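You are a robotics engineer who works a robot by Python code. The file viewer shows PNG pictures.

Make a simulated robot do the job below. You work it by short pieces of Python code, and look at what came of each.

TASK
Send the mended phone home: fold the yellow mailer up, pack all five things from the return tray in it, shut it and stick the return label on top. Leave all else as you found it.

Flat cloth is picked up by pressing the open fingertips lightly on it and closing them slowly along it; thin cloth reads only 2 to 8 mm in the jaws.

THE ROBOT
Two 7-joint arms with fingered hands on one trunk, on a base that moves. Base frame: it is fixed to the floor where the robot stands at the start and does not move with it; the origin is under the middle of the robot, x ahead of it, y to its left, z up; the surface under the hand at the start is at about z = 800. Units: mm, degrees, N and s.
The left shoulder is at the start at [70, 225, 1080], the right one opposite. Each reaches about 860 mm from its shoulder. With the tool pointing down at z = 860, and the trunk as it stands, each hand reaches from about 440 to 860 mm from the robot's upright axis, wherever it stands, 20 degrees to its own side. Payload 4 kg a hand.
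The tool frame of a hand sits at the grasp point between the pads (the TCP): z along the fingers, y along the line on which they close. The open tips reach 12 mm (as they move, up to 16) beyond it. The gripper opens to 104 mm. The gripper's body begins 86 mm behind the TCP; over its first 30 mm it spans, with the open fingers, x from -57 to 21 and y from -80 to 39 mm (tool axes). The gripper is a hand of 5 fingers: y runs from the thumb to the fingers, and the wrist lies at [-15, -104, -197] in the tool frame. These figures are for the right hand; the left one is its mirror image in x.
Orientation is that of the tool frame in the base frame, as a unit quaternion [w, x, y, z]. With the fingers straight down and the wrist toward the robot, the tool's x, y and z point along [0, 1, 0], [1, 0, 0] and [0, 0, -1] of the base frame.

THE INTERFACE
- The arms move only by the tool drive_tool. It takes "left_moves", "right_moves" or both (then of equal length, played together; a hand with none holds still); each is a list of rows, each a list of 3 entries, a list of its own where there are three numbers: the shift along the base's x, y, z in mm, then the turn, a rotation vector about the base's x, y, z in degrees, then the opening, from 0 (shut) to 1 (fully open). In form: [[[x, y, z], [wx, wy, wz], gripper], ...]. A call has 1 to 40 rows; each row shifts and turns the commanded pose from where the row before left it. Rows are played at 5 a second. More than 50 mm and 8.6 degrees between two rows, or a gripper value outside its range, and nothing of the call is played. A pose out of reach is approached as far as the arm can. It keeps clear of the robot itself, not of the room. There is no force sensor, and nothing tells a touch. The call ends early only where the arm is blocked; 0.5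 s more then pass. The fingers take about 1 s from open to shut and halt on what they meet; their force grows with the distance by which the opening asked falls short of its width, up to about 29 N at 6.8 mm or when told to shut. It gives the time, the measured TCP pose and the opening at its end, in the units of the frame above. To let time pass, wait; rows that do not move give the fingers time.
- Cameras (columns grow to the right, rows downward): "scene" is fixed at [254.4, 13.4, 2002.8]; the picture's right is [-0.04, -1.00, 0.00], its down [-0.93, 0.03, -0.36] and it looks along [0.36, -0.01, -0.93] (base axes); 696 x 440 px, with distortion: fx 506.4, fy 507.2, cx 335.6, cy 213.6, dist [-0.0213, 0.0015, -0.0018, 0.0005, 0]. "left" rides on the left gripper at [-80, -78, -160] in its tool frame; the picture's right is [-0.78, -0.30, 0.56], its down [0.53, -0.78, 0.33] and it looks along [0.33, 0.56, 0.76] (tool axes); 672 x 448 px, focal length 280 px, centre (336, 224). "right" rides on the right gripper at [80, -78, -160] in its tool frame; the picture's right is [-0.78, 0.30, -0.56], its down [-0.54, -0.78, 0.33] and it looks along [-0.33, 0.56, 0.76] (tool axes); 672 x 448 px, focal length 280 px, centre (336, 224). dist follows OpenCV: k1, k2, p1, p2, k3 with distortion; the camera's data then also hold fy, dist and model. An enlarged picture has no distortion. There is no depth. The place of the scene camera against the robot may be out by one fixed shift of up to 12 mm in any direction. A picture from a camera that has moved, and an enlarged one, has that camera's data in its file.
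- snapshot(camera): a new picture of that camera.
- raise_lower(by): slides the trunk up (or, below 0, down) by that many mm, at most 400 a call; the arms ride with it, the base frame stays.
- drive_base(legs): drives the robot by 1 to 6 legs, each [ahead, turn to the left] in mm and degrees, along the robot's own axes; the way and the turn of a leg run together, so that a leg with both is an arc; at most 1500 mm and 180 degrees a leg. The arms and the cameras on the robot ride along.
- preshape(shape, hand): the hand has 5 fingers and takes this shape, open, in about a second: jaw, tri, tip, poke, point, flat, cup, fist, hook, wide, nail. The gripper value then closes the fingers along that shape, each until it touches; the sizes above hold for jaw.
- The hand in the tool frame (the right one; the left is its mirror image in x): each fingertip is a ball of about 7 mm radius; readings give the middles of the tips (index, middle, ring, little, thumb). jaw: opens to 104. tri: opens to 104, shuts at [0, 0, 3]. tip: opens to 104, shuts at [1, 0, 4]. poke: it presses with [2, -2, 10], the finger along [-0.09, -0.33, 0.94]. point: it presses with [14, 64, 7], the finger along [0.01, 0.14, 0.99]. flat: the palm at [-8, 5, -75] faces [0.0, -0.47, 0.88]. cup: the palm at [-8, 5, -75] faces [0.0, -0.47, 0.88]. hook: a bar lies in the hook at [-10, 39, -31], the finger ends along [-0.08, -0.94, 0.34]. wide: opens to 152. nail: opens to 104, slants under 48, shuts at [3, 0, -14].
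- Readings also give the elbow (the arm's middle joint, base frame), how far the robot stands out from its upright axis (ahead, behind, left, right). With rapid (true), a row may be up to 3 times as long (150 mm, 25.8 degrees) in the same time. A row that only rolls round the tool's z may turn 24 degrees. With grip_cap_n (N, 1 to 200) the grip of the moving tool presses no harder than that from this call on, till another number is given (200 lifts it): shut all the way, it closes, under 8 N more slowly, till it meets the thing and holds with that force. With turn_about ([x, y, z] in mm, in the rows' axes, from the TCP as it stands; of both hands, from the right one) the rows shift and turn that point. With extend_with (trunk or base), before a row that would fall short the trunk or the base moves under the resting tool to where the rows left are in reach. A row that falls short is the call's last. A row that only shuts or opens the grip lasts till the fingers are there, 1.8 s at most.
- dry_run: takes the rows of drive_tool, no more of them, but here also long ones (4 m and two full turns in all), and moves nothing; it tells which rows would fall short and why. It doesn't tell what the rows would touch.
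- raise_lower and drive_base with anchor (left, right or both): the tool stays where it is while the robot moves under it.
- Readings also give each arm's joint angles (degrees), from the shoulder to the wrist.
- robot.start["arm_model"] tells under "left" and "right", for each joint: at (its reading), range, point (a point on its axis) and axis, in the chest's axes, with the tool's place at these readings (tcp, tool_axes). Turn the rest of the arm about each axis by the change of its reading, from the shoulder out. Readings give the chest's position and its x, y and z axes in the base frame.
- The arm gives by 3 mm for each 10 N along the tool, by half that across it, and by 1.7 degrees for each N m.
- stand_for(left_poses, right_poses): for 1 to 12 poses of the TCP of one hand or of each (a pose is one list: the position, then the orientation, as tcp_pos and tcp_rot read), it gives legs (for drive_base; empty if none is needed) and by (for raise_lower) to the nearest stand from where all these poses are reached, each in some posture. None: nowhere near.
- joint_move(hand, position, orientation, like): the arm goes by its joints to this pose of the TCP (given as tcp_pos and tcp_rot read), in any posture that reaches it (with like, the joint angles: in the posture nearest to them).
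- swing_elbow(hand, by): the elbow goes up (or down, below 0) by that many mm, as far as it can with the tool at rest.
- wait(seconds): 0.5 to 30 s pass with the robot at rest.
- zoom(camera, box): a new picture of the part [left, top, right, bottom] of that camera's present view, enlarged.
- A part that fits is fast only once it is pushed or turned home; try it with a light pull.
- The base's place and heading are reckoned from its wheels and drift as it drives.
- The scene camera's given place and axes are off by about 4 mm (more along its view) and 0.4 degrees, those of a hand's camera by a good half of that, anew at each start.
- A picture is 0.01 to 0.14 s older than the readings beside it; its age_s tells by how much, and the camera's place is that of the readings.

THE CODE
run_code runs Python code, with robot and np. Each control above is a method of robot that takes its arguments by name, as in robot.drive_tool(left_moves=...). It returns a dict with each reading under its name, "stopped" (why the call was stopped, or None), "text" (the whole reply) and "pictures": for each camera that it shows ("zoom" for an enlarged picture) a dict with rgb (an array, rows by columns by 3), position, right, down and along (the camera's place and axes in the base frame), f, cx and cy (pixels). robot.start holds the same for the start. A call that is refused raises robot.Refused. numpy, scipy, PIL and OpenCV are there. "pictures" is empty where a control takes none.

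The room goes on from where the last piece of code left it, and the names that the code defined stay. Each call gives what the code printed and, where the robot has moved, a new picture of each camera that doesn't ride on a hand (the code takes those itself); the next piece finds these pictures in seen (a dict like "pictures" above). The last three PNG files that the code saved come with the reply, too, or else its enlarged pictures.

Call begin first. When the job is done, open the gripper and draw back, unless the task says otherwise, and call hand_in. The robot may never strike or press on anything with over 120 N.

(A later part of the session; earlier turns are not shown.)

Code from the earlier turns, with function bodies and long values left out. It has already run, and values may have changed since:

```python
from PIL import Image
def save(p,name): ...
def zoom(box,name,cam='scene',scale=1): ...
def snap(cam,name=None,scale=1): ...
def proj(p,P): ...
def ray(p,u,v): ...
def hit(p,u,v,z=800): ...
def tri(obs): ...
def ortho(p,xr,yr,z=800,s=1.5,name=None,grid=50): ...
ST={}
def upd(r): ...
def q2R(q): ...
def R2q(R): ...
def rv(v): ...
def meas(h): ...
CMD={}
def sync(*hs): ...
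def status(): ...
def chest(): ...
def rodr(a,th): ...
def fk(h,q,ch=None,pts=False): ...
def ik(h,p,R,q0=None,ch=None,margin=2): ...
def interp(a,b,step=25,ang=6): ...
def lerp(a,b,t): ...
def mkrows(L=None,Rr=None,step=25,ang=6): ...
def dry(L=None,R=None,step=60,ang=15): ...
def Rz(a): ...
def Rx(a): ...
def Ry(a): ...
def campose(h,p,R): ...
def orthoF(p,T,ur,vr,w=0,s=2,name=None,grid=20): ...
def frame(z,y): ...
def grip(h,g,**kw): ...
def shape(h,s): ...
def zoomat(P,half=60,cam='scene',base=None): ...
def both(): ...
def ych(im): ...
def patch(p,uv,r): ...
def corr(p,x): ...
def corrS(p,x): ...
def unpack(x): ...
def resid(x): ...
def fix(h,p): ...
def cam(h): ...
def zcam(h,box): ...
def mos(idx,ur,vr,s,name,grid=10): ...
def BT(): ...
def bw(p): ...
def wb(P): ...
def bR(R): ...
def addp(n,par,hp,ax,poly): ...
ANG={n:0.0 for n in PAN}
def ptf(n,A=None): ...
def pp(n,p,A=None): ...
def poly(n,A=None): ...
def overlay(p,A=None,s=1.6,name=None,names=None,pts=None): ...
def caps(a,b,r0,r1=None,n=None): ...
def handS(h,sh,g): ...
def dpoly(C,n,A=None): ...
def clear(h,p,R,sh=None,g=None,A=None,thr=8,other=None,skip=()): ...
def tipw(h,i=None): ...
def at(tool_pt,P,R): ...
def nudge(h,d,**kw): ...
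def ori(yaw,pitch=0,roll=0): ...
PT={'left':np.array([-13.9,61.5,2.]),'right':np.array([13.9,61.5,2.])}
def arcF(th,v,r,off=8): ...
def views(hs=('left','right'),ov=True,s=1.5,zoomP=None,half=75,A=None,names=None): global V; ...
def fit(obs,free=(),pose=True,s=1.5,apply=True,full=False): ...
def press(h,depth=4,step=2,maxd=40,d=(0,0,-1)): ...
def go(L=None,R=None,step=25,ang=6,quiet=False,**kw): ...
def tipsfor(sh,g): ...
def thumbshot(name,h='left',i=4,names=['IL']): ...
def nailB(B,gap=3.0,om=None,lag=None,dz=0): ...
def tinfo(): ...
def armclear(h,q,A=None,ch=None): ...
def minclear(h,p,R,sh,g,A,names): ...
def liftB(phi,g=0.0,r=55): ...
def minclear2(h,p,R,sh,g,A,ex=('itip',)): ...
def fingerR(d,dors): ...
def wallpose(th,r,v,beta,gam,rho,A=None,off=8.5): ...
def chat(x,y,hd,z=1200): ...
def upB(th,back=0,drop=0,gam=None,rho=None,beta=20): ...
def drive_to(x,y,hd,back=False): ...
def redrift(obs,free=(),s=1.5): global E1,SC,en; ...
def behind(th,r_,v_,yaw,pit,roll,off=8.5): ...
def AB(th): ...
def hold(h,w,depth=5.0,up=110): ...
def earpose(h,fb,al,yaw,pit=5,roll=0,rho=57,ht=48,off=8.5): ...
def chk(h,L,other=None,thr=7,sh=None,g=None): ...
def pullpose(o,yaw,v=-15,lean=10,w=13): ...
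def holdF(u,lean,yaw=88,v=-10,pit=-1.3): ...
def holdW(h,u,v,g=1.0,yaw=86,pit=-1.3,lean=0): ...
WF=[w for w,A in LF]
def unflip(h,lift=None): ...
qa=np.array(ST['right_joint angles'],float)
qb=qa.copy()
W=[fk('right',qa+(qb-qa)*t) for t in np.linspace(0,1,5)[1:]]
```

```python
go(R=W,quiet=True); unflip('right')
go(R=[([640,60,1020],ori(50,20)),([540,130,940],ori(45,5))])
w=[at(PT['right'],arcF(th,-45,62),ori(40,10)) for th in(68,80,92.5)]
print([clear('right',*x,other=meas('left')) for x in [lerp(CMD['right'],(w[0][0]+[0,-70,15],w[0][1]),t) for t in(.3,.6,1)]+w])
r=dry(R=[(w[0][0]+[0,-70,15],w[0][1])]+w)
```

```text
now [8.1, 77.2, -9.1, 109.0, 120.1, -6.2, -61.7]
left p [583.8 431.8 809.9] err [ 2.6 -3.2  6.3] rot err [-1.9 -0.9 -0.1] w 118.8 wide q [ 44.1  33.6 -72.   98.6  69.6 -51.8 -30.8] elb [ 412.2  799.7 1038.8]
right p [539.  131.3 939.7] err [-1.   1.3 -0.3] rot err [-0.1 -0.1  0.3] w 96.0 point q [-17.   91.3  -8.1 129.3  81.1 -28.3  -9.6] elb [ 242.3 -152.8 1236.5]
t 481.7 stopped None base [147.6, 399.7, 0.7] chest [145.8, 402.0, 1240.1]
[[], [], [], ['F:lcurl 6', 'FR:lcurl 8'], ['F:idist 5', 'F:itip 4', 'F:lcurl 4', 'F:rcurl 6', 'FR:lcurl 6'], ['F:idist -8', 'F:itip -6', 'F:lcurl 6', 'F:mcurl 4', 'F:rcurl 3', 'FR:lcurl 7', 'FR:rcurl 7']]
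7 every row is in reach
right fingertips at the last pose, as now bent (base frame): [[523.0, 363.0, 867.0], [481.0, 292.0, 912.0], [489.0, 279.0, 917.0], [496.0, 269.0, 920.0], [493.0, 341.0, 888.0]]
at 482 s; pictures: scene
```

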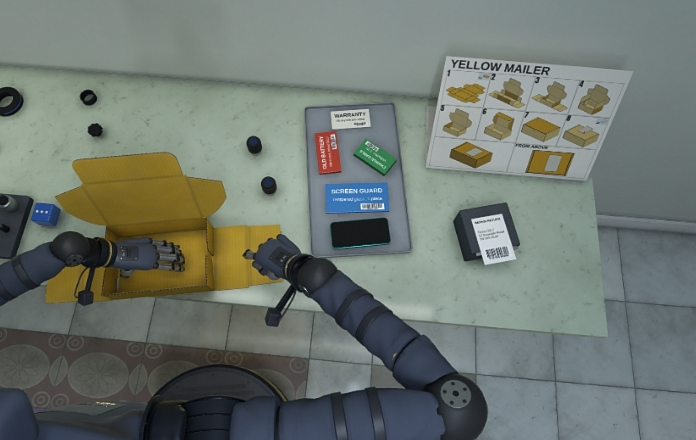

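```python
pre=(w[0][0]+[0,-70,15],w[0][1])
go(R=[pre,w[0]],quiet=True); go(R=w[1:],step=4,quiet=True); go(R=[w[1],w[0]],step=4,quiet=True)
go(R=[pre,(bw([-40,-230,130]),ori(55,0))],quiet=True)
ANG['F']=89
nudge('left',[0,0,120],quiet=True); go(L=(bw([-40,240,140]),ori(-50,0)),quiet=True)
shape('right','wide'); shape('left','point'); status()
v=views(half=70,zoomP=bw([0,0,40]))
```

```text
left p [555.3 650.5 943.3] err [2.4 1.7 0.5] rot err [ 0.1 -0.2  0.2] w 0.1 point q [ 38.5  78.2 -55.1 128.   72.8 -46.3  -0.1] elb [ 271.3  947.6 1182.5]
right p [576.7 177.5 932.2] err [ 1.3 -1.8 -0.6] rot err [-0.  -0.   0.3] w 151.5 wide q [ 19.2  63.3 -28.1 122.   75.9 -62.1 -17.9] elb [ 294.2 -112.7 1096.8]
t 497.4 stopped None base [147.6, 399.7, 0.7] chest [147.2, 401.6, 1239.5]
at 497 s; pictures: scene, left.png, right.png, scene.png
```

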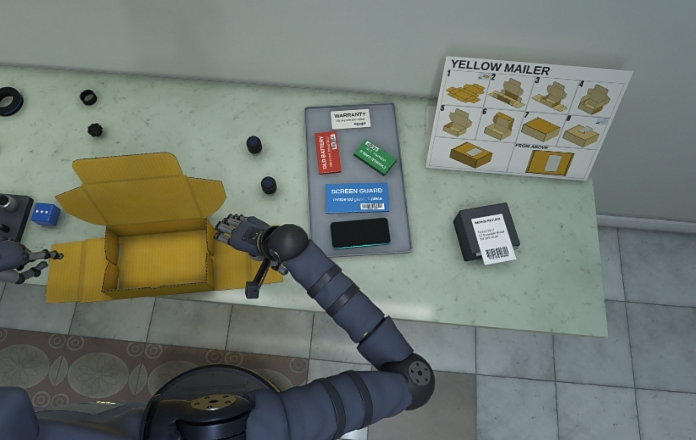

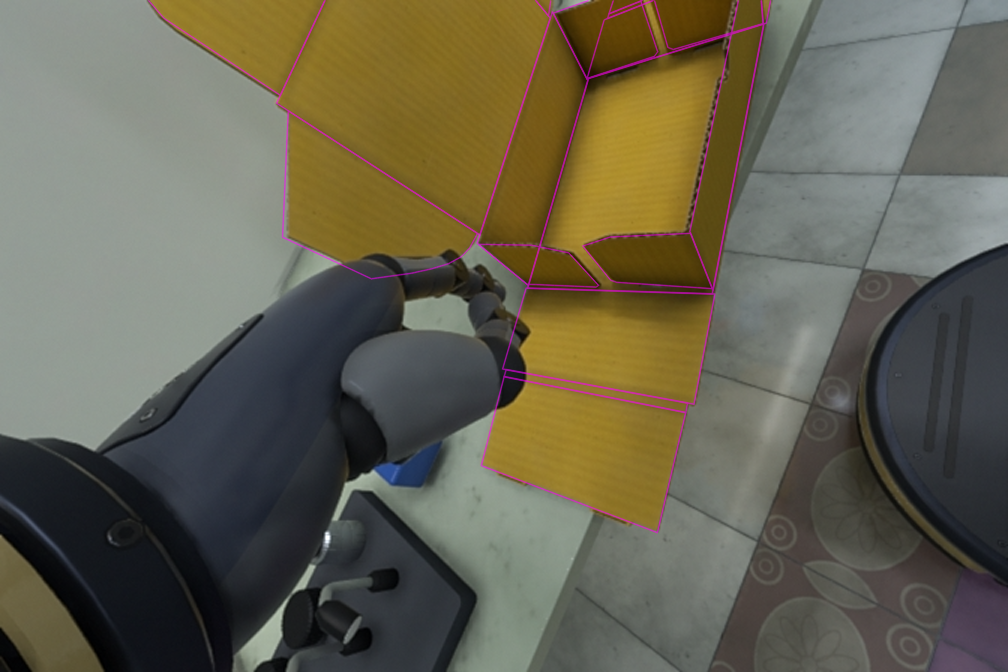

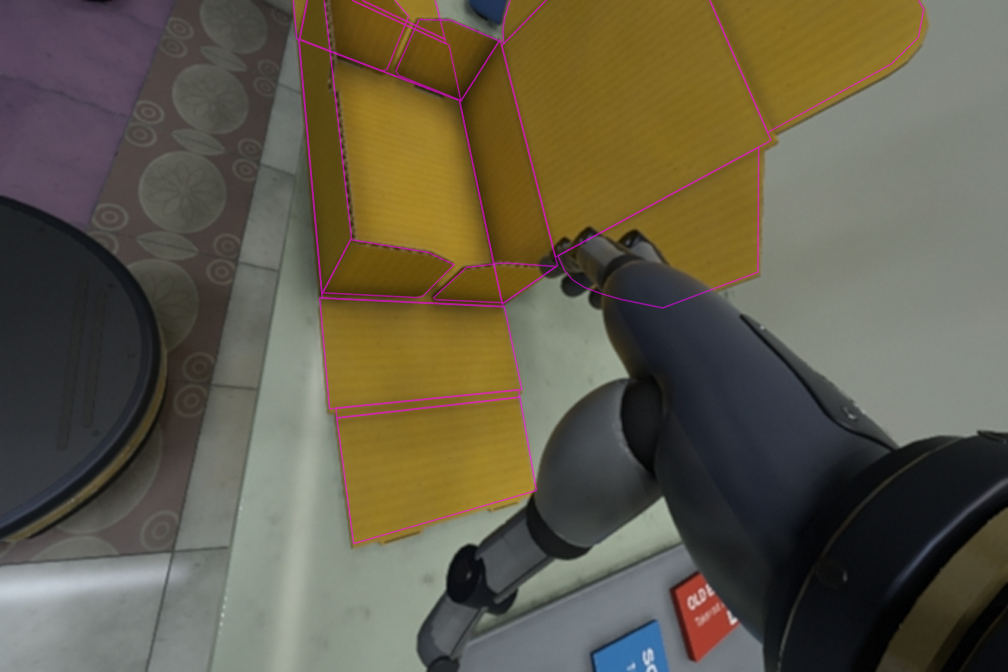

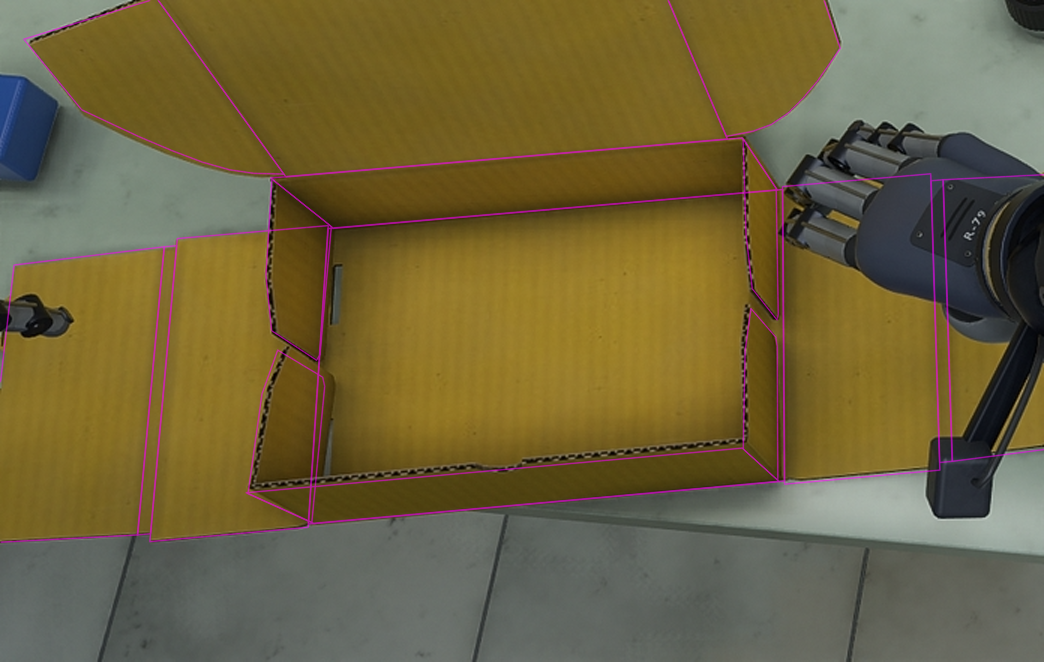

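```python
ANG.update(F=91.3,FL=96)
print(ST['left_fingertips']); shape('left','jaw'); shape('left','point'); print(ST['left_fingertips'])
whL=holdW('right',-15,-45,0.5,yaw=88)
print(clear('right',*whL[:2],g=0.5,skip=('base','table'),thr=15))
go(R=[(bw([-20,-120,130]),whL[1],0.5),(whL[0]+[0,0,110],whL[1],0.5),(whL[0]+[0,0,4],whL[1],0.5)],quiet=True); press('right',5.0); print(wb(tipw('right')))
w=[at(PT['left'],bw([-20,v_,z_]),ori(-12,-5)) for v_,z_ in((96,110),(96,58),(112.5,58))]
print([clear('left',*x,other=meas('right')) for x in w])
def sidepose(h,S,r=63,u=-66,yaw=-12,pit=58,off=8.3):
    s=1 if h=='left' else -1; n='S'+('L' if s>0 else 'R'); A=dict(ANG); A[n]=S
    c=pp(n,[u,s*(120.3+r),-off],A); A[n]=max(S,0)
    return at(PT[h],c,ori(s*yaw,pit)),A
LS=[sidepose('left',S,u=u,pit=p) for S,u,p in((-16,-100,58),(-16,-70,58),(0,-68,58),(15,-64,58),(30,-62,55),(45,-60,52),(60,-60,48),(75,-60,45),(88,-60,45))]
chk('left',LS,other=meas('right'))
```

```text
[[-14.0, 62.9, -1.7], [8.9, -7.8, -53.8], [25.4, -9.3, -57.4], [36.9, -10.2, -61.7], [-19.4, 34.3, -27.6]]
[[-13.9, 67.0, -0.5], [9.7, -8.1, -52.2], [25.4, -9.8, -59.1], [39.1, -11.1, -61.9], [-18.9, 34.2, -27.9]]
['FR:thumb 14']
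pressed 4 err 5.7 tips z [811.5 812.3 814.1 829.  812.9]
[[-19.3   0.5   8.7]
 [ -2.1  -1.1   9.5]
 [ 13.6  -0.2  11.3]
 [ 29.4   1.   26.2]
 [-16.8 -90.6  10.1]]
[[], ['F:thumb -1', 'FL:idist 6', 'FL:itip 7'], ['F:thumb -1', 'FL:idist -7', 'FL:itip -7', 'FL:thumb 1', 'FL:ttip 7']]
[464. 604. 726.] [-20.  38. -52.  85.  59.  65. -33.] e 0 [] arm 228
[494. 605. 726.] [-17.  37. -51.  84.  60.  62. -32.] e 0 [] arm 199
[496. 610. 743.] [-18.  39. -50.  89.  61.  61. -34.] e 0 ['SL:idist -4', 'SL:itip 0', 'PL:idist 6'] arm 193
[500. 610. 760.] [-19.  41. -49.  93.  63.  59. -36.] e 0 ['SL:idist -5', 'SL:itip 0', 'PL:idist 3'] arm 193
[500. 606. 778.] [-21.  43. -47. 100.  68.  55. -42.] e 0 ['SL:idist -4', 'SL:iprox 7', 'SL:itip 0', 'PL:idist 2', 'IL:idist 7'] arm 193
[500. 599. 794.] [-23.  45. -45. 107.  74.  50. -49.] e 0 ['SL:idist -3', 'SL:iprox 4', 'SL:itip 0', 'PL:idist 0', 'IL:idist 5'] arm 192
[497. 587. 809.] [-25.  45. -43. 114.  82.  46. -59.] e 0 ['SL:idist -1', 'SL:iprox 5', 'SL:itip 0', 'PL:idist 1', 'IL:idist 4'] arm 192
[495. 573. 819.] [-26.  44. -42. 118.  90.  44. -69.] e 0 ['SL:idist 1', 'SL:itip 0', 'PL:idist 3', 'IL:idist 5'] arm 192
[496. 560. 823.] [-26.  42. -43. 119.  91.  44. -72.] e 0 ['SL:idist 1', 'SL:itip 0', 'PL:idist 5'] arm 194
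at 506 s; pictures: scene
```

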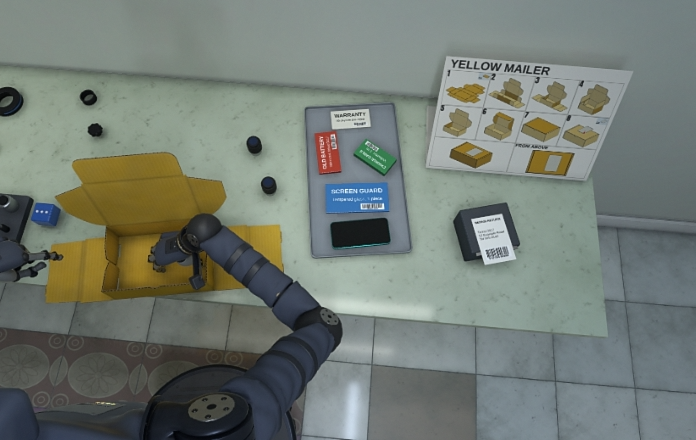

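```python
w=[at(PT['left'],bw([-18,v_,z_]),ori(-20,-20)) for v_,z_ in((96,110),(96,56),(112.5,56))]
print([clear('left',*x,other=meas('right')) for x in w])
go(L=[(w[0][0]+[0,30,20],w[0][1]),w[0],w[1]],quiet=True); go(L=w[2],step=3,quiet=True); go(L=[w[1],w[0]],step=10,quiet=True)
ANG['FL']=90
WS=[x for x,A in LS]
a=(np.array([500,660,900.]),ori(-20,10)); b=(np.array([455,650,800.]),ori(-15,45))
print([clear('left',*x) for x in(a,lerp(a,b,.5),b,lerp(b,WS[0],.5))])
r=dry(L=[a,b]+WS)
```

```text
[[], ['FL:idist 7', 'FL:itip 7'], ['FL:idist -7', 'FL:itip -7']]
[[], [], [], []]
16 every row is in reach
left fingertips at the last pose, as now bent (base frame): [[538.0, 540.0, 867.0], [454.0, 578.0, 859.0], [450.0, 594.0, 861.0], [449.0, 606.0, 864.0], [497.0, 543.0, 864.0]]
at 513 s; pictures: scene
```

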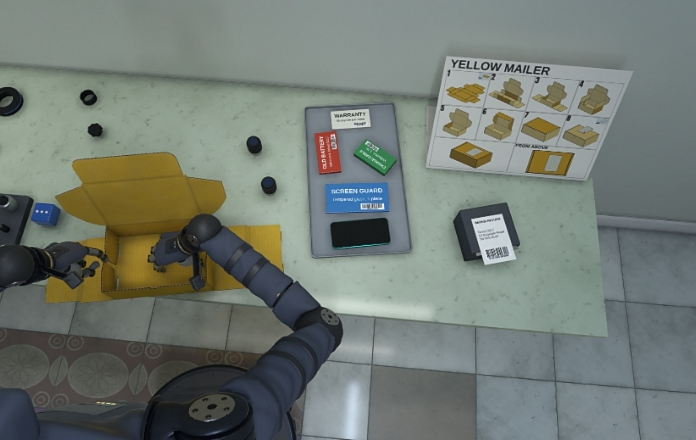

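```python
print(ST['left_fingertips'][0]); PT['left']=np.array(ST['left_fingertips'][0],float)
LS=[sidepose('left',S,u=u,pit=p,r=60) for S,u,p in((-18,-100,58),(-18,-70,58),(0,-68,58),(15,-64,58),(30,-62,55),(45,-60,52),(60,-60,48),(75,-60,45),(88,-60,45))]
WS=[x for x,A in LS]
go(L=[a,b,WS[0]],quiet=True); go(L=WS[1],step=10,quiet=True)
go(L=WS[2:6],step=8,ang=4)
ANG['SL']=47
v=views(half=75,zoomP=bw([0,90,40]))
```

```text
[-14.1, 62.5, 0.1]
left p [502.3 597.2 790.1] err [ 1.8  0.6 -0.1] rot err [ 0.2 -0.2  0.4] w 95.8 point q [ -0.9  52.3 -75.6 105.9 -92.  -68.4 127.4] elb [ 212.8  877.  1020.5]
right p [593.2 366.2 814.5] err [1.7 0.8 4.9] rot err [ 1.  -0.4 -0.2] w 78.4 wide q [ 33.5  28.5 -52.8  96.3  67.8 -68.2 -44.9] elb [393.   40.8 994.3]
t 521.1 stopped None base [147.6, 399.7, 0.7] chest [146.1, 401.6, 1239.2]
at 521 s; pictures: scene, left.png, right.png, scene.png
```

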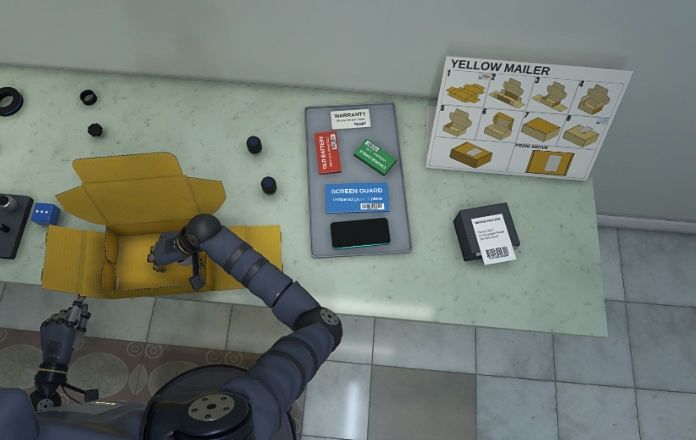

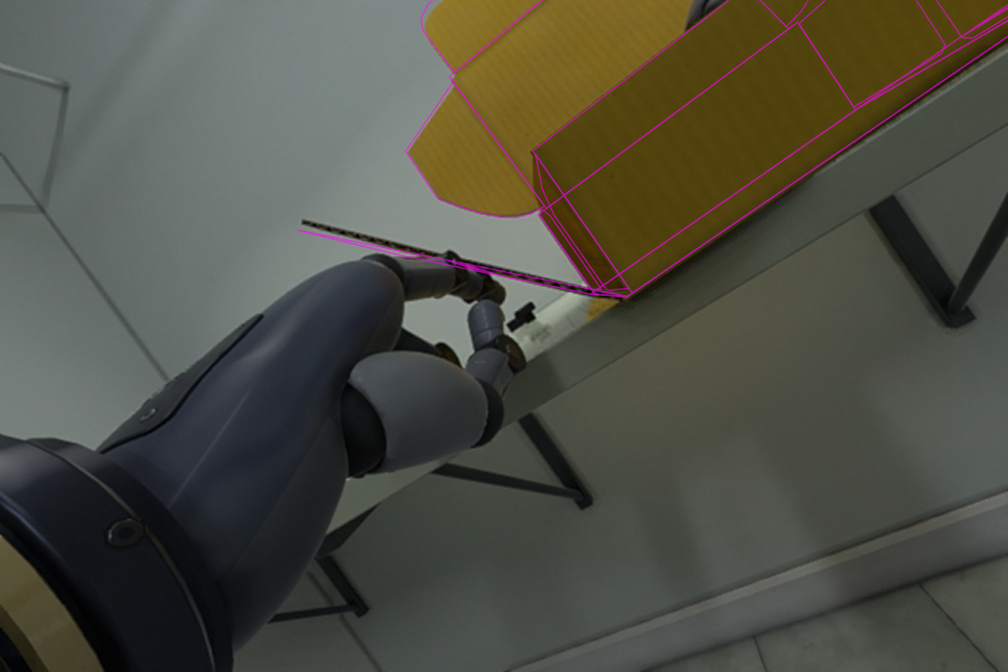

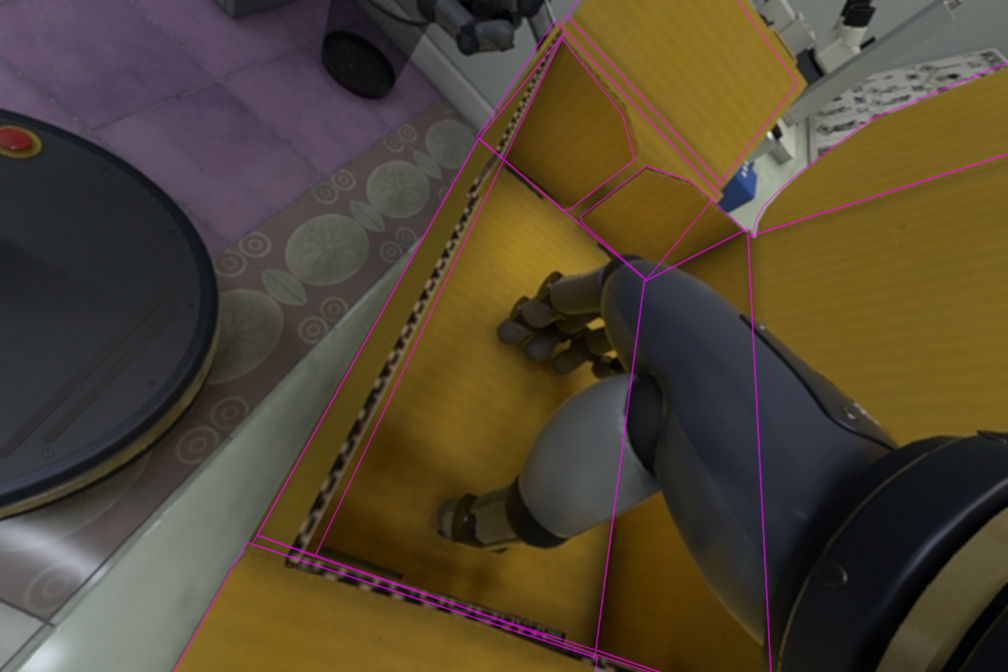

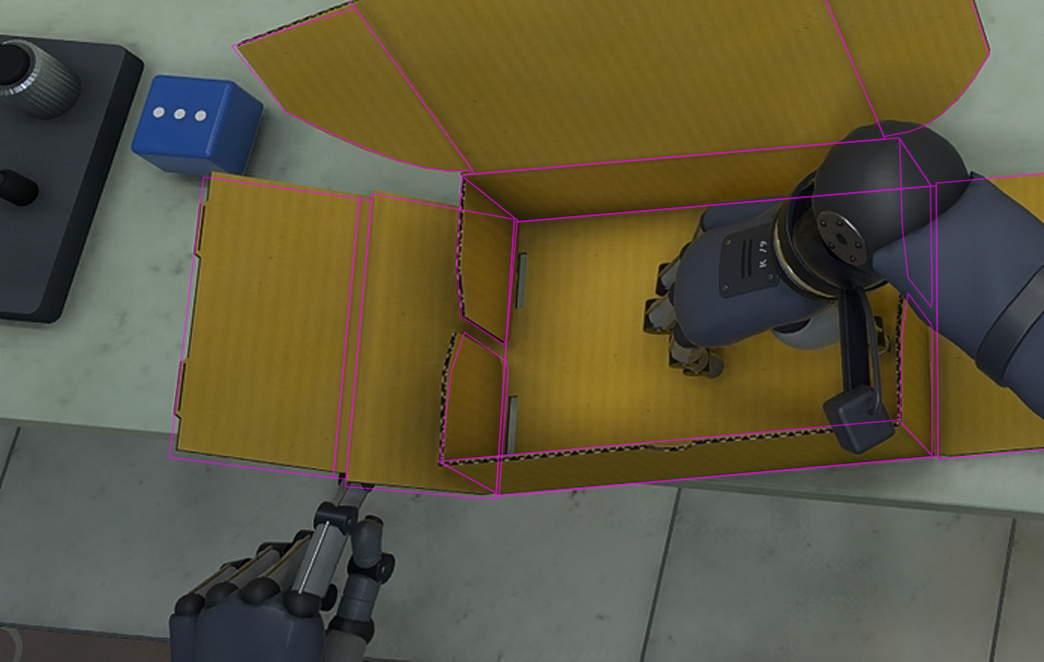

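```python
go(L=WS[6:],step=6,ang=4,quiet=True)
ANG['SL']=88
overlay(cam('right'),s=1.4,name='a.png')
go(L=[WS[7],WS[6],WS[5]],step=6,quiet=True)
go(L=[(WS[5][0]+[-35,10,0],WS[5][1]),(np.array([465,720,840.]),ori(-25,35))])
ANG['SL']=54
v=views(half=75,zoomP=bw([0,90,40]),hs=('left',))
```

```text
left p [466.7 720.9 838.8] err [ 1.7  0.9 -1.2] rot err [-0.1 -0.3  0.4] w 95.8 point q [ -1.5  87.1 -73.7 119.7 -92.9 -50.2 147.7] elb [ 211.1  957.5 1204.5]
right p [593.2 366.2 814.1] err [1.7 0.8 4.5] rot err [ 0.8 -0.4 -0.2] w 78.1 wide q [ 33.5  28.4 -52.8  96.2  67.8 -68.2 -44.8] elb [393.   40.8 994.3]
t 528.1 stopped None base [147.6, 399.7, 0.7] chest [146.1, 401.4, 1239.1]
at 528 s; pictures: scene, a.png, left.png, scene.png
```

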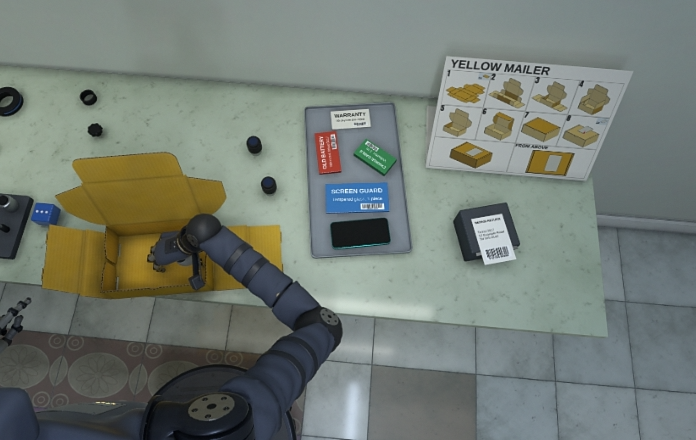

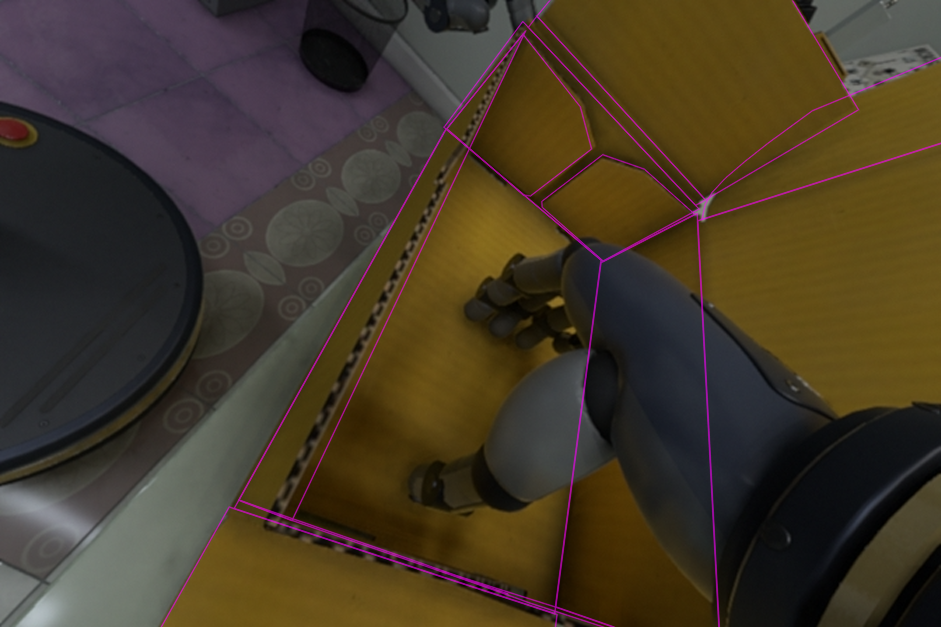

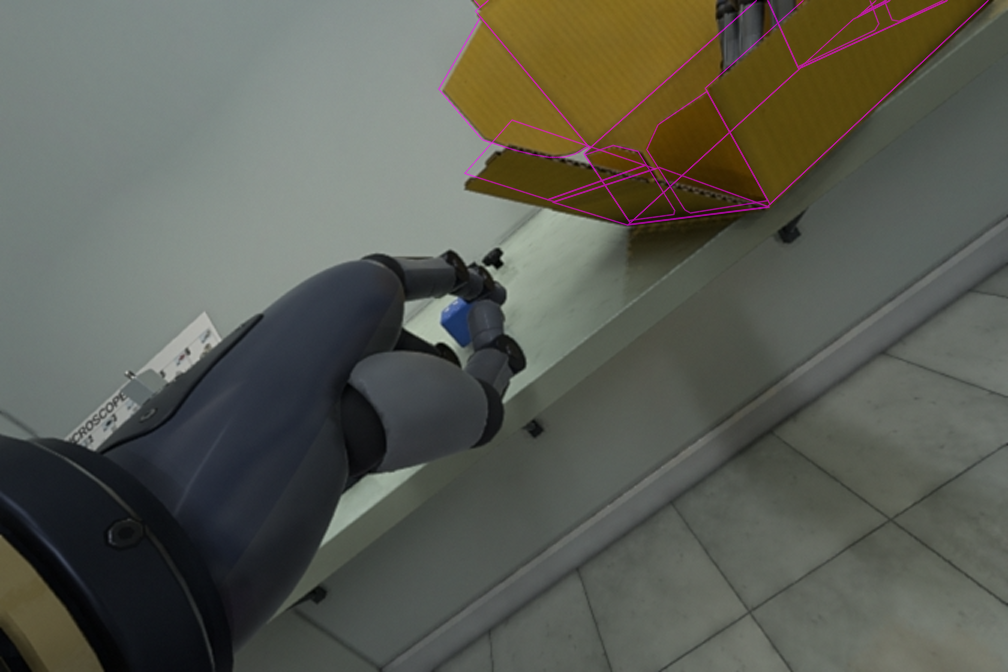

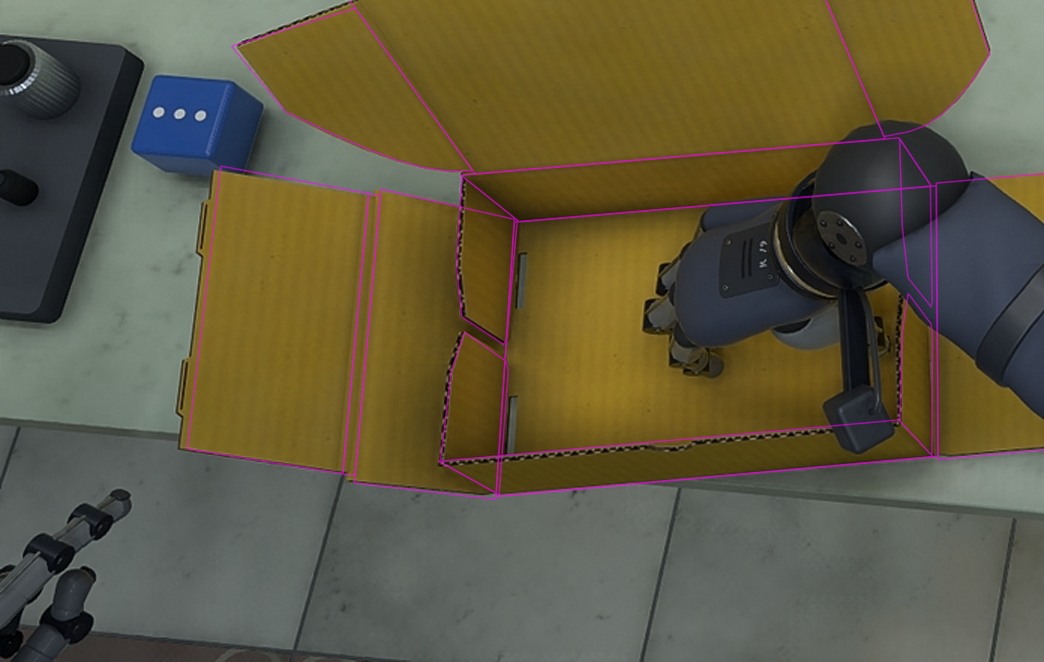

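```python
fit([('scene','IL',(-74,284),(180,448)),('scene','IL',(74,284),(215,169)),('left','IL',(-74,284),(465,189)),('scene','F',(-158.5,117.5),(440,464)),('scene','F',((-158.5,0),(-158.5,10)),(780,436))],['SL','F'],pose=False)
def rollpose(h,S,phi,d=52,pit=None,g=None,wt=None,u=-12,yaw=90,extra=0,vt=129.5):
    s=1 if h=='left' else -1; n='L' if s>0 else 'R'; A=dict(ANG); A['S'+n]=S; A['P'+n]=phi/2; A['I'+n]=phi/2
    Pf=wb(pp('I'+n,[0,s*(206+d),-8.2-extra],A)); Pf=np.array([s*Pf[1],Pf[2]])
    if wt is not None:
        Pt=np.array([vt,wt]); D=np.linalg.norm(Pf-Pt); g=float(np.clip((D-14)/103.5,0,1)); pit=np.degrees(np.arctan2(Pf[1]-Pt[1],Pt[0]-Pf[0]))
    T=tipsfor('jaw',g); ft=np.array([0,T[1,1],3.8])
    R=ori(-s*yaw,pit); return at(ft,bw([u,s*Pf[0],Pf[1]]),R)+(g,),A
def rollplan(h):
    return [rollpose(h,51,0,52,52,0.2,yaw=75,extra=28),rollpose(h,55,0,52,52,0.2,yaw=78),rollpose(h,68,6,52,48,0.3,yaw=82),rollpose(h,80,13,52,44,0.4,yaw=86),rollpose(h,89,25,52,40,0.5),rollpose(h,89,45,52,38,0.6),rollpose(h,89,65,52,36,0.62),
      rollpose(h,89,80,wt=57,vt=133),rollpose(h,89.5,92,wt=55),rollpose(h,89.5,105,wt=52),rollpose(h,89.5,120,wt=48),rollpose(h,89.5,135,wt=44),rollpose(h,90,150,wt=38),rollpose(h,90,163,wt=33),rollpose(h,90,173,wt=30),rollpose(h,90,180,wt=28)]
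LR=rollplan('left')
for (w,A) in LR: print(round(w[2],2),end=' ')
print(); ST['left_joint angles_0']=ST['left_joint angles']
q=[40,55,-60,100,110,-50,-80]
for w,A in LR:
    q,e=ik('left',*w[:2],q0=q); print(round(A['SL']),round(2*A['IL']),w[0].round(),q.round(),round(e),clear('left',*w[:2],sh='jaw',g=w[2],A=A,other=meas('right'),thr=5),clear('right',*meas('right'),A=A,skip=('base','table'),thr=12))
```

```text
box [604.3 411.  802.8] 2.75 shift [0. 0. 0.] {'SL': np.float64(48.5), 'F': np.float64(89.5)} res [4.5, 4.6, 28.0, 1.1, 0.7]
0.2 0.2 0.3 0.4 0.5 0.6 0.62 0.63 0.58 0.55 0.5 0.42 0.33 0.24 0.16 0.1 
51 0 [577. 658. 876.] [   3.   53.  -24.   81.  152.  -67. -112.] 0 [] []
55 0 [579. 629. 900.] [   6.   54.  -25.   87.  150.  -64. -108.] 0 ['IL:idist -7', 'IL:iprox 1', 'IL:itip -1', 'IL:mdist -8', 'IL:mtip 2', 'IL:rdist -1', 'IL:rtip 5'] []
68 6 [581. 602. 916.] [  11.   55.  -29.   92.  145.  -61. -101.] 0 ['IL:idist -0', 'IL:itip -0', 'IL:mdist -1', 'IL:mtip 2', 'IL:rtip 5'] []
80 13 [583. 572. 923.] [ 17.  54. -34.  95. 139. -60. -95.] 0 ['IL:idist 2', 'IL:itip 0', 'IL:mdist 2', 'IL:mtip 1', 'IL:rtip 4'] []
89 25 [586. 544. 921.] [ 24.  51. -40.  95. 132. -60. -89.] 0 ['IL:idist 5', 'IL:itip 1', 'IL:mdist 3', 'IL:mtip 0', 'IL:rtip 3'] []
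89 45 [587. 531. 911.] [ 25.  50. -42.  96. 129. -58. -87.] 0 ['IL:itip 1', 'IL:mdist 5', 'IL:mtip 0', 'IL:rtip 4'] []
89 65 [587. 519. 898.] [ 26.  49. -44.  95. 126. -56. -85.] 0 ['IL:itip 1', 'IL:mtip 0', 'IL:rtip 4'] []
89 80 [587. 513. 886.] [ 26.  47. -45.  95. 124. -55. -85.] 0 ['SL:ttip 4', 'IL:itip 0', 'IL:mtip 0', 'IL:rtip 4'] []
90 92 [588. 509. 879.] [ 30.  48. -49.  97. 116. -53. -77.] 0 ['FL:ttip 4', 'SL:thumb 5', 'SL:ttip 1', 'IL:itip 0', 'IL:mtip 0', 'IL:rtip 4'] []
90 105 [588. 508. 872.] [ 34.  48. -54.  99. 107. -52. -69.] 0 ['FL:ttip 4', 'SL:thumb 4', 'SL:ttip 1', 'IL:itip 0', 'IL:mtip 0', 'IL:rtip 4'] []
90 120 [588. 509. 863.] [ 37.  47. -58. 101.  98. -53. -59.] 0 ['FL:ttip 4', 'SL:thumb 3', 'SL:ttip 1', 'IL:itip 0', 'IL:mtip 0', 'IL:rtip 4'] []
90 135 [588. 511. 854.] [ 41.  46. -61. 102.  90. -55. -51.] 0 ['FL:ttip 4', 'SL:thumb 2', 'SL:ttip 1', 'IL:itip 0', 'IL:mtip 0', 'IL:rtip 3'] []
90 150 [587. 515. 846.] [ 42.  45. -63. 102.  85. -58. -47.] 0 ['FL:ttip 4', 'SL:thumb 2', 'SL:ttip 1', 'IL:idist 5', 'IL:itip 0', 'IL:mtip 0', 'IL:rtip 3'] []
90 163 [587. 520. 840.] [ 43.  45. -64. 102.  82. -59. -45.] 0 ['FL:ttip 4', 'SL:thumb 2', 'SL:ttip 1', 'IL:idist 4', 'IL:itip 0', 'IL:mdist 5', 'IL:mtip 0', 'IL:rtip 2'] []
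90 173 [587. 524. 836.] [ 43.  45. -65. 102.  81. -60. -44.] 0 ['FL:thumb 5', 'FL:ttip 4', 'SL:thumb 2', 'SL:ttip 1', 'IL:idist 4', 'IL:itip 0', 'IL:mdist 5', 'IL:mtip 0', 'IL:rtip 2'] []
90 180 [587. 527. 834.] [ 43.  45. -65. 102.  81. -59. -45.] 0 ['FL:itip 4', 'FL:mtip 5', 'FL:thumb 5', 'FL:ttip 4', 'SL:thumb 2', 'SL:ttip 1', 'IL:idist 3', 'IL:itip 0', 'IL:ltip 3', 'IL:mdist 4', 'IL:mtip 0', 'IL:rtip 1'] []
at 528 s; pictures: none, as the robot has not moved
```

```python
ANG['SL']=51.5
go(L=[([520,720,930],ori(-15,0)),([570,730,960],ori(-55,0))])
shape('left','jaw')
w0=LR[0][0]
go(L=[([575,730,940],ori(-75,20),0.2),(w0[0]+[0,40,10],w0[1],0.2)])
print(clear('left',*CMD['left'],thr=25))
r=dry(L=[x[0][:2] for x in LR])
```

```text
left p [571.8 732.1 958.4] err [ 1.8  2.1 -1.6] rot err [-0.1 -0.   0.2] w 95.8 point q [  5.4  77.6 -12.5 116.5  93.2 -56.  -29.7] elb [ 232.   949.7 1164.7]
right p [593.2 366.7 814.4] err [1.7 1.3 4.8] rot err [ 1.  -0.4 -0.2] w 76.1 wide q [ 33.4  28.3 -52.5  96.4  67.6 -68.5 -44.9] elb [395.   36.5 997.1]
t 531.3 stopped None base [147.5, 399.7, 0.7] chest [146.1, 401.4, 1237.9]
left p [579.1 697.4 885. ] err [ 2.1 -0.4 -1.3] rot err [-0.4 -0.3  0.4] w 22.3 jaw q [  -0.5   43.4   -2.    77.1  135.7  -80.3 -101.4] elb [227.  851.7 997.1]
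right p [593.3 366.6 814.5] err [1.8 1.2 4.9] rot err [ 1.  -0.4 -0.2] w 76.2 wide q [ 33.4  28.3 -52.5  96.3  67.6 -68.4 -44.9] elb [395.   36.5 997.1]
t 535.0 stopped None base [147.6, 399.7, 0.7] chest [145.7, 401.3, 1238.0]
[]
16 every row is in reach
left fingertips at the last pose, as now bent (base frame): [[582.0, 509.0, 829.0], [599.0, 511.0, 829.0], [615.0, 511.0, 832.0], [631.0, 509.0, 845.0], [586.0, 546.0, 831.0]]
at 535 s; pictures: scene
```

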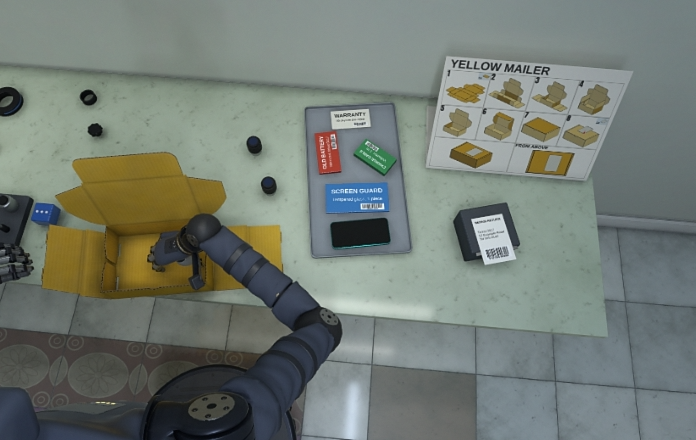

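```python
go(L=[LR[0][0]],step=12,quiet=True)
go(L=[x[0] for x in LR[1:6]],step=8,ang=4)
ANG.update(LR[5][1]); overlay(cam('right'),s=1.3,name='a.png')
go(L=[x[0] for x in LR[6:9]],step=6,ang=4)
ANG.update(LR[8][1]); print(ST['left_fingertips'])
v=views(hs=('left','right'),zoomP=False)
```

```text
left p [587.4 532.3 910.5] err [ 0.9  0.8 -0.4] rot err [-0.4 -0.3  0.4] w 62.4 jaw q [ 15.1  39.5 -22.9  95.6 114.4 -68.5 -79.6] elb [298.7 832.3 994.6]
right p [592.4 367.  815. ] err [0.9 1.6 5.4] rot err [ 0.8 -0.4 -0.2] w 76.4 wide q [ 33.4  28.3 -52.5  96.2  67.6 -68.4 -44.9] elb [397.1  38.  996.7]
t 540.4 stopped None base [147.6, 399.7, 0.7] chest [144.5, 402.4, 1240.2]
left p [588.9 508.9 880.5] err [1.3 0.2 1.4] rot err [-0.5 -0.2  0. ] w 60.2 jaw q [ 19.1  38.9 -30.9  97.1 103.6 -64.1 -72.8] elb [311.8 827.3 995.2]
right p [591.7 367.3 814.8] err [0.2 1.9 5.2] rot err [ 0.8 -0.4 -0.2] w 76.5 wide q [ 33.4  28.3 -52.5  96.3  67.6 -68.4 -44.9] elb [398.3  38.5 996.6]
t 542.4 stopped None base [147.6, 399.7, 0.7] chest [144.4, 402.0, 1239.9]
[[-6.2, 37.6, 3.7], [11.0, 38.1, 3.7], [27.9, 38.3, 0.9], [40.7, 36.3, -11.2], [0.1, -38.3, 2.6]]
at 542 s; pictures: scene, a.png, left.png, right.png
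```

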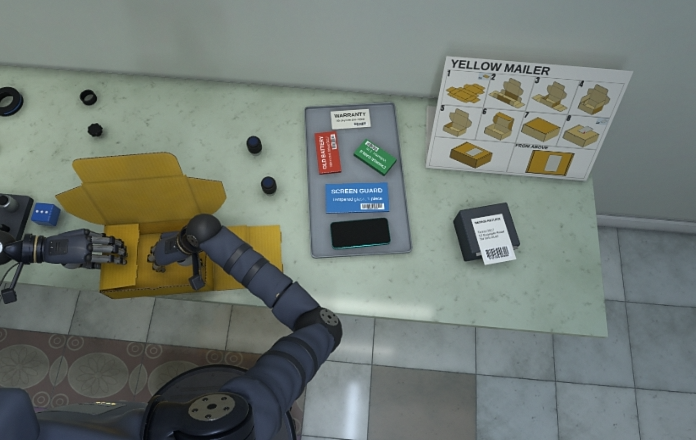

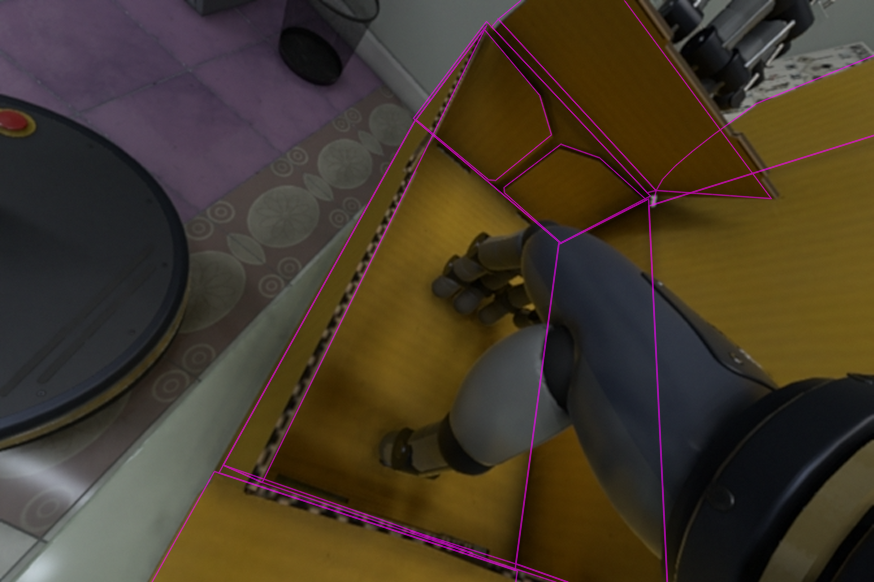

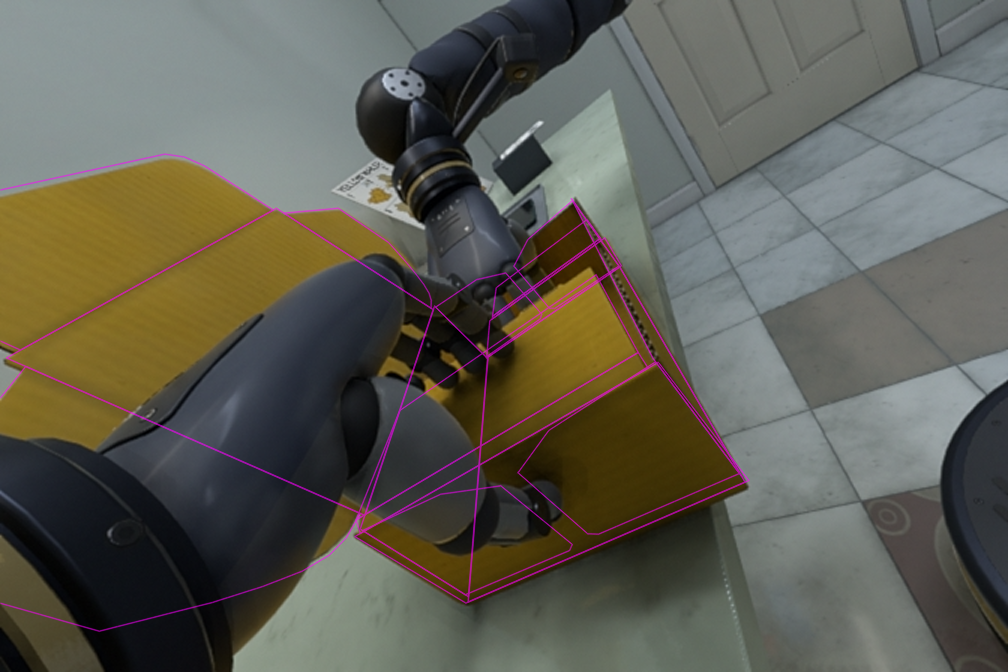

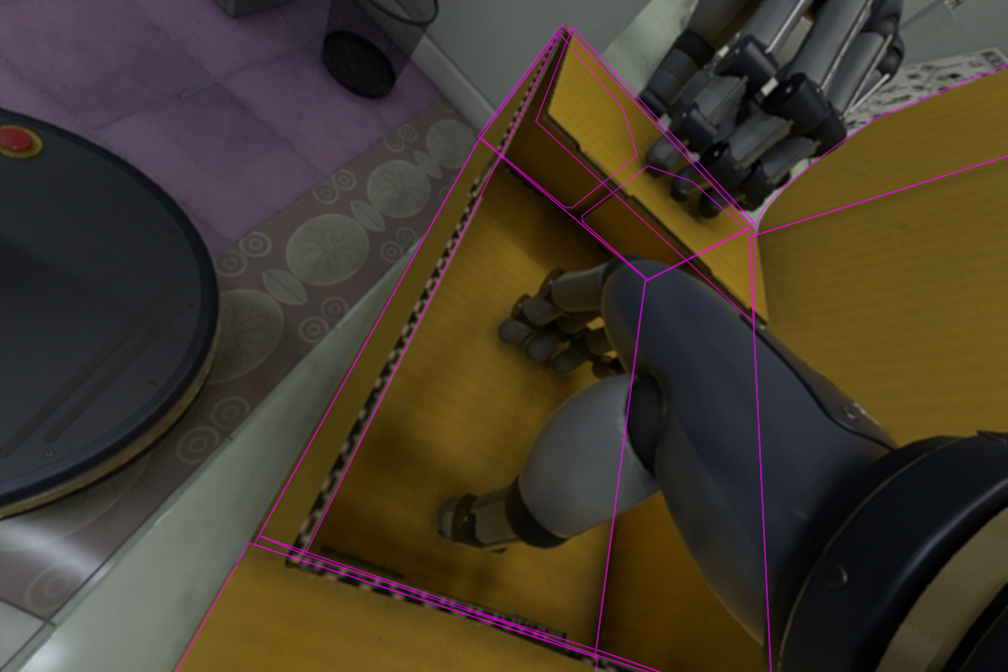

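```python
go(L=[x[0] for x in LR[9:14]],step=5,ang=3,grip_cap_n=200)
ANG.update(LR[13][1]); print(ST['left_fingertips'])
v=views(hs=('left','right'),zoomP=False)
z=zcam('right',[300,0,540,200]); Image.fromarray(z['rgb']).resize((1008,672)).save('z.png')
```

```text
left p [586.9 518.6 840. ] err [-0.2 -1.1  0.5] rot err [-0.  -0.2  0.2] w 33.3 jaw q [ 30.7  38.3 -46.2 102.2  74.1 -70.2 -47.5] elb [ 359.4  821.2 1012.8]
right p [591.8 367.4 815.2] err [0.3 2.  5.6] rot err [ 1.  -0.6 -0.2] w 76.7 wide q [ 33.3  28.3 -52.4  96.3  67.6 -68.4 -44.9] elb [398.3  38.5 996.6]
t 545.5 stopped None base [147.6, 399.7, 0.7] chest [146.4, 401.1, 1237.7]
[[-6.6, 23.2, 3.1], [10.7, 25.5, 2.7], [27.5, 22.7, -0.2], [42.7, 23.9, -12.0], [0.5, -18.1, 2.5]]
at 546 s; pictures: scene, left.png, right.png, z.png
```

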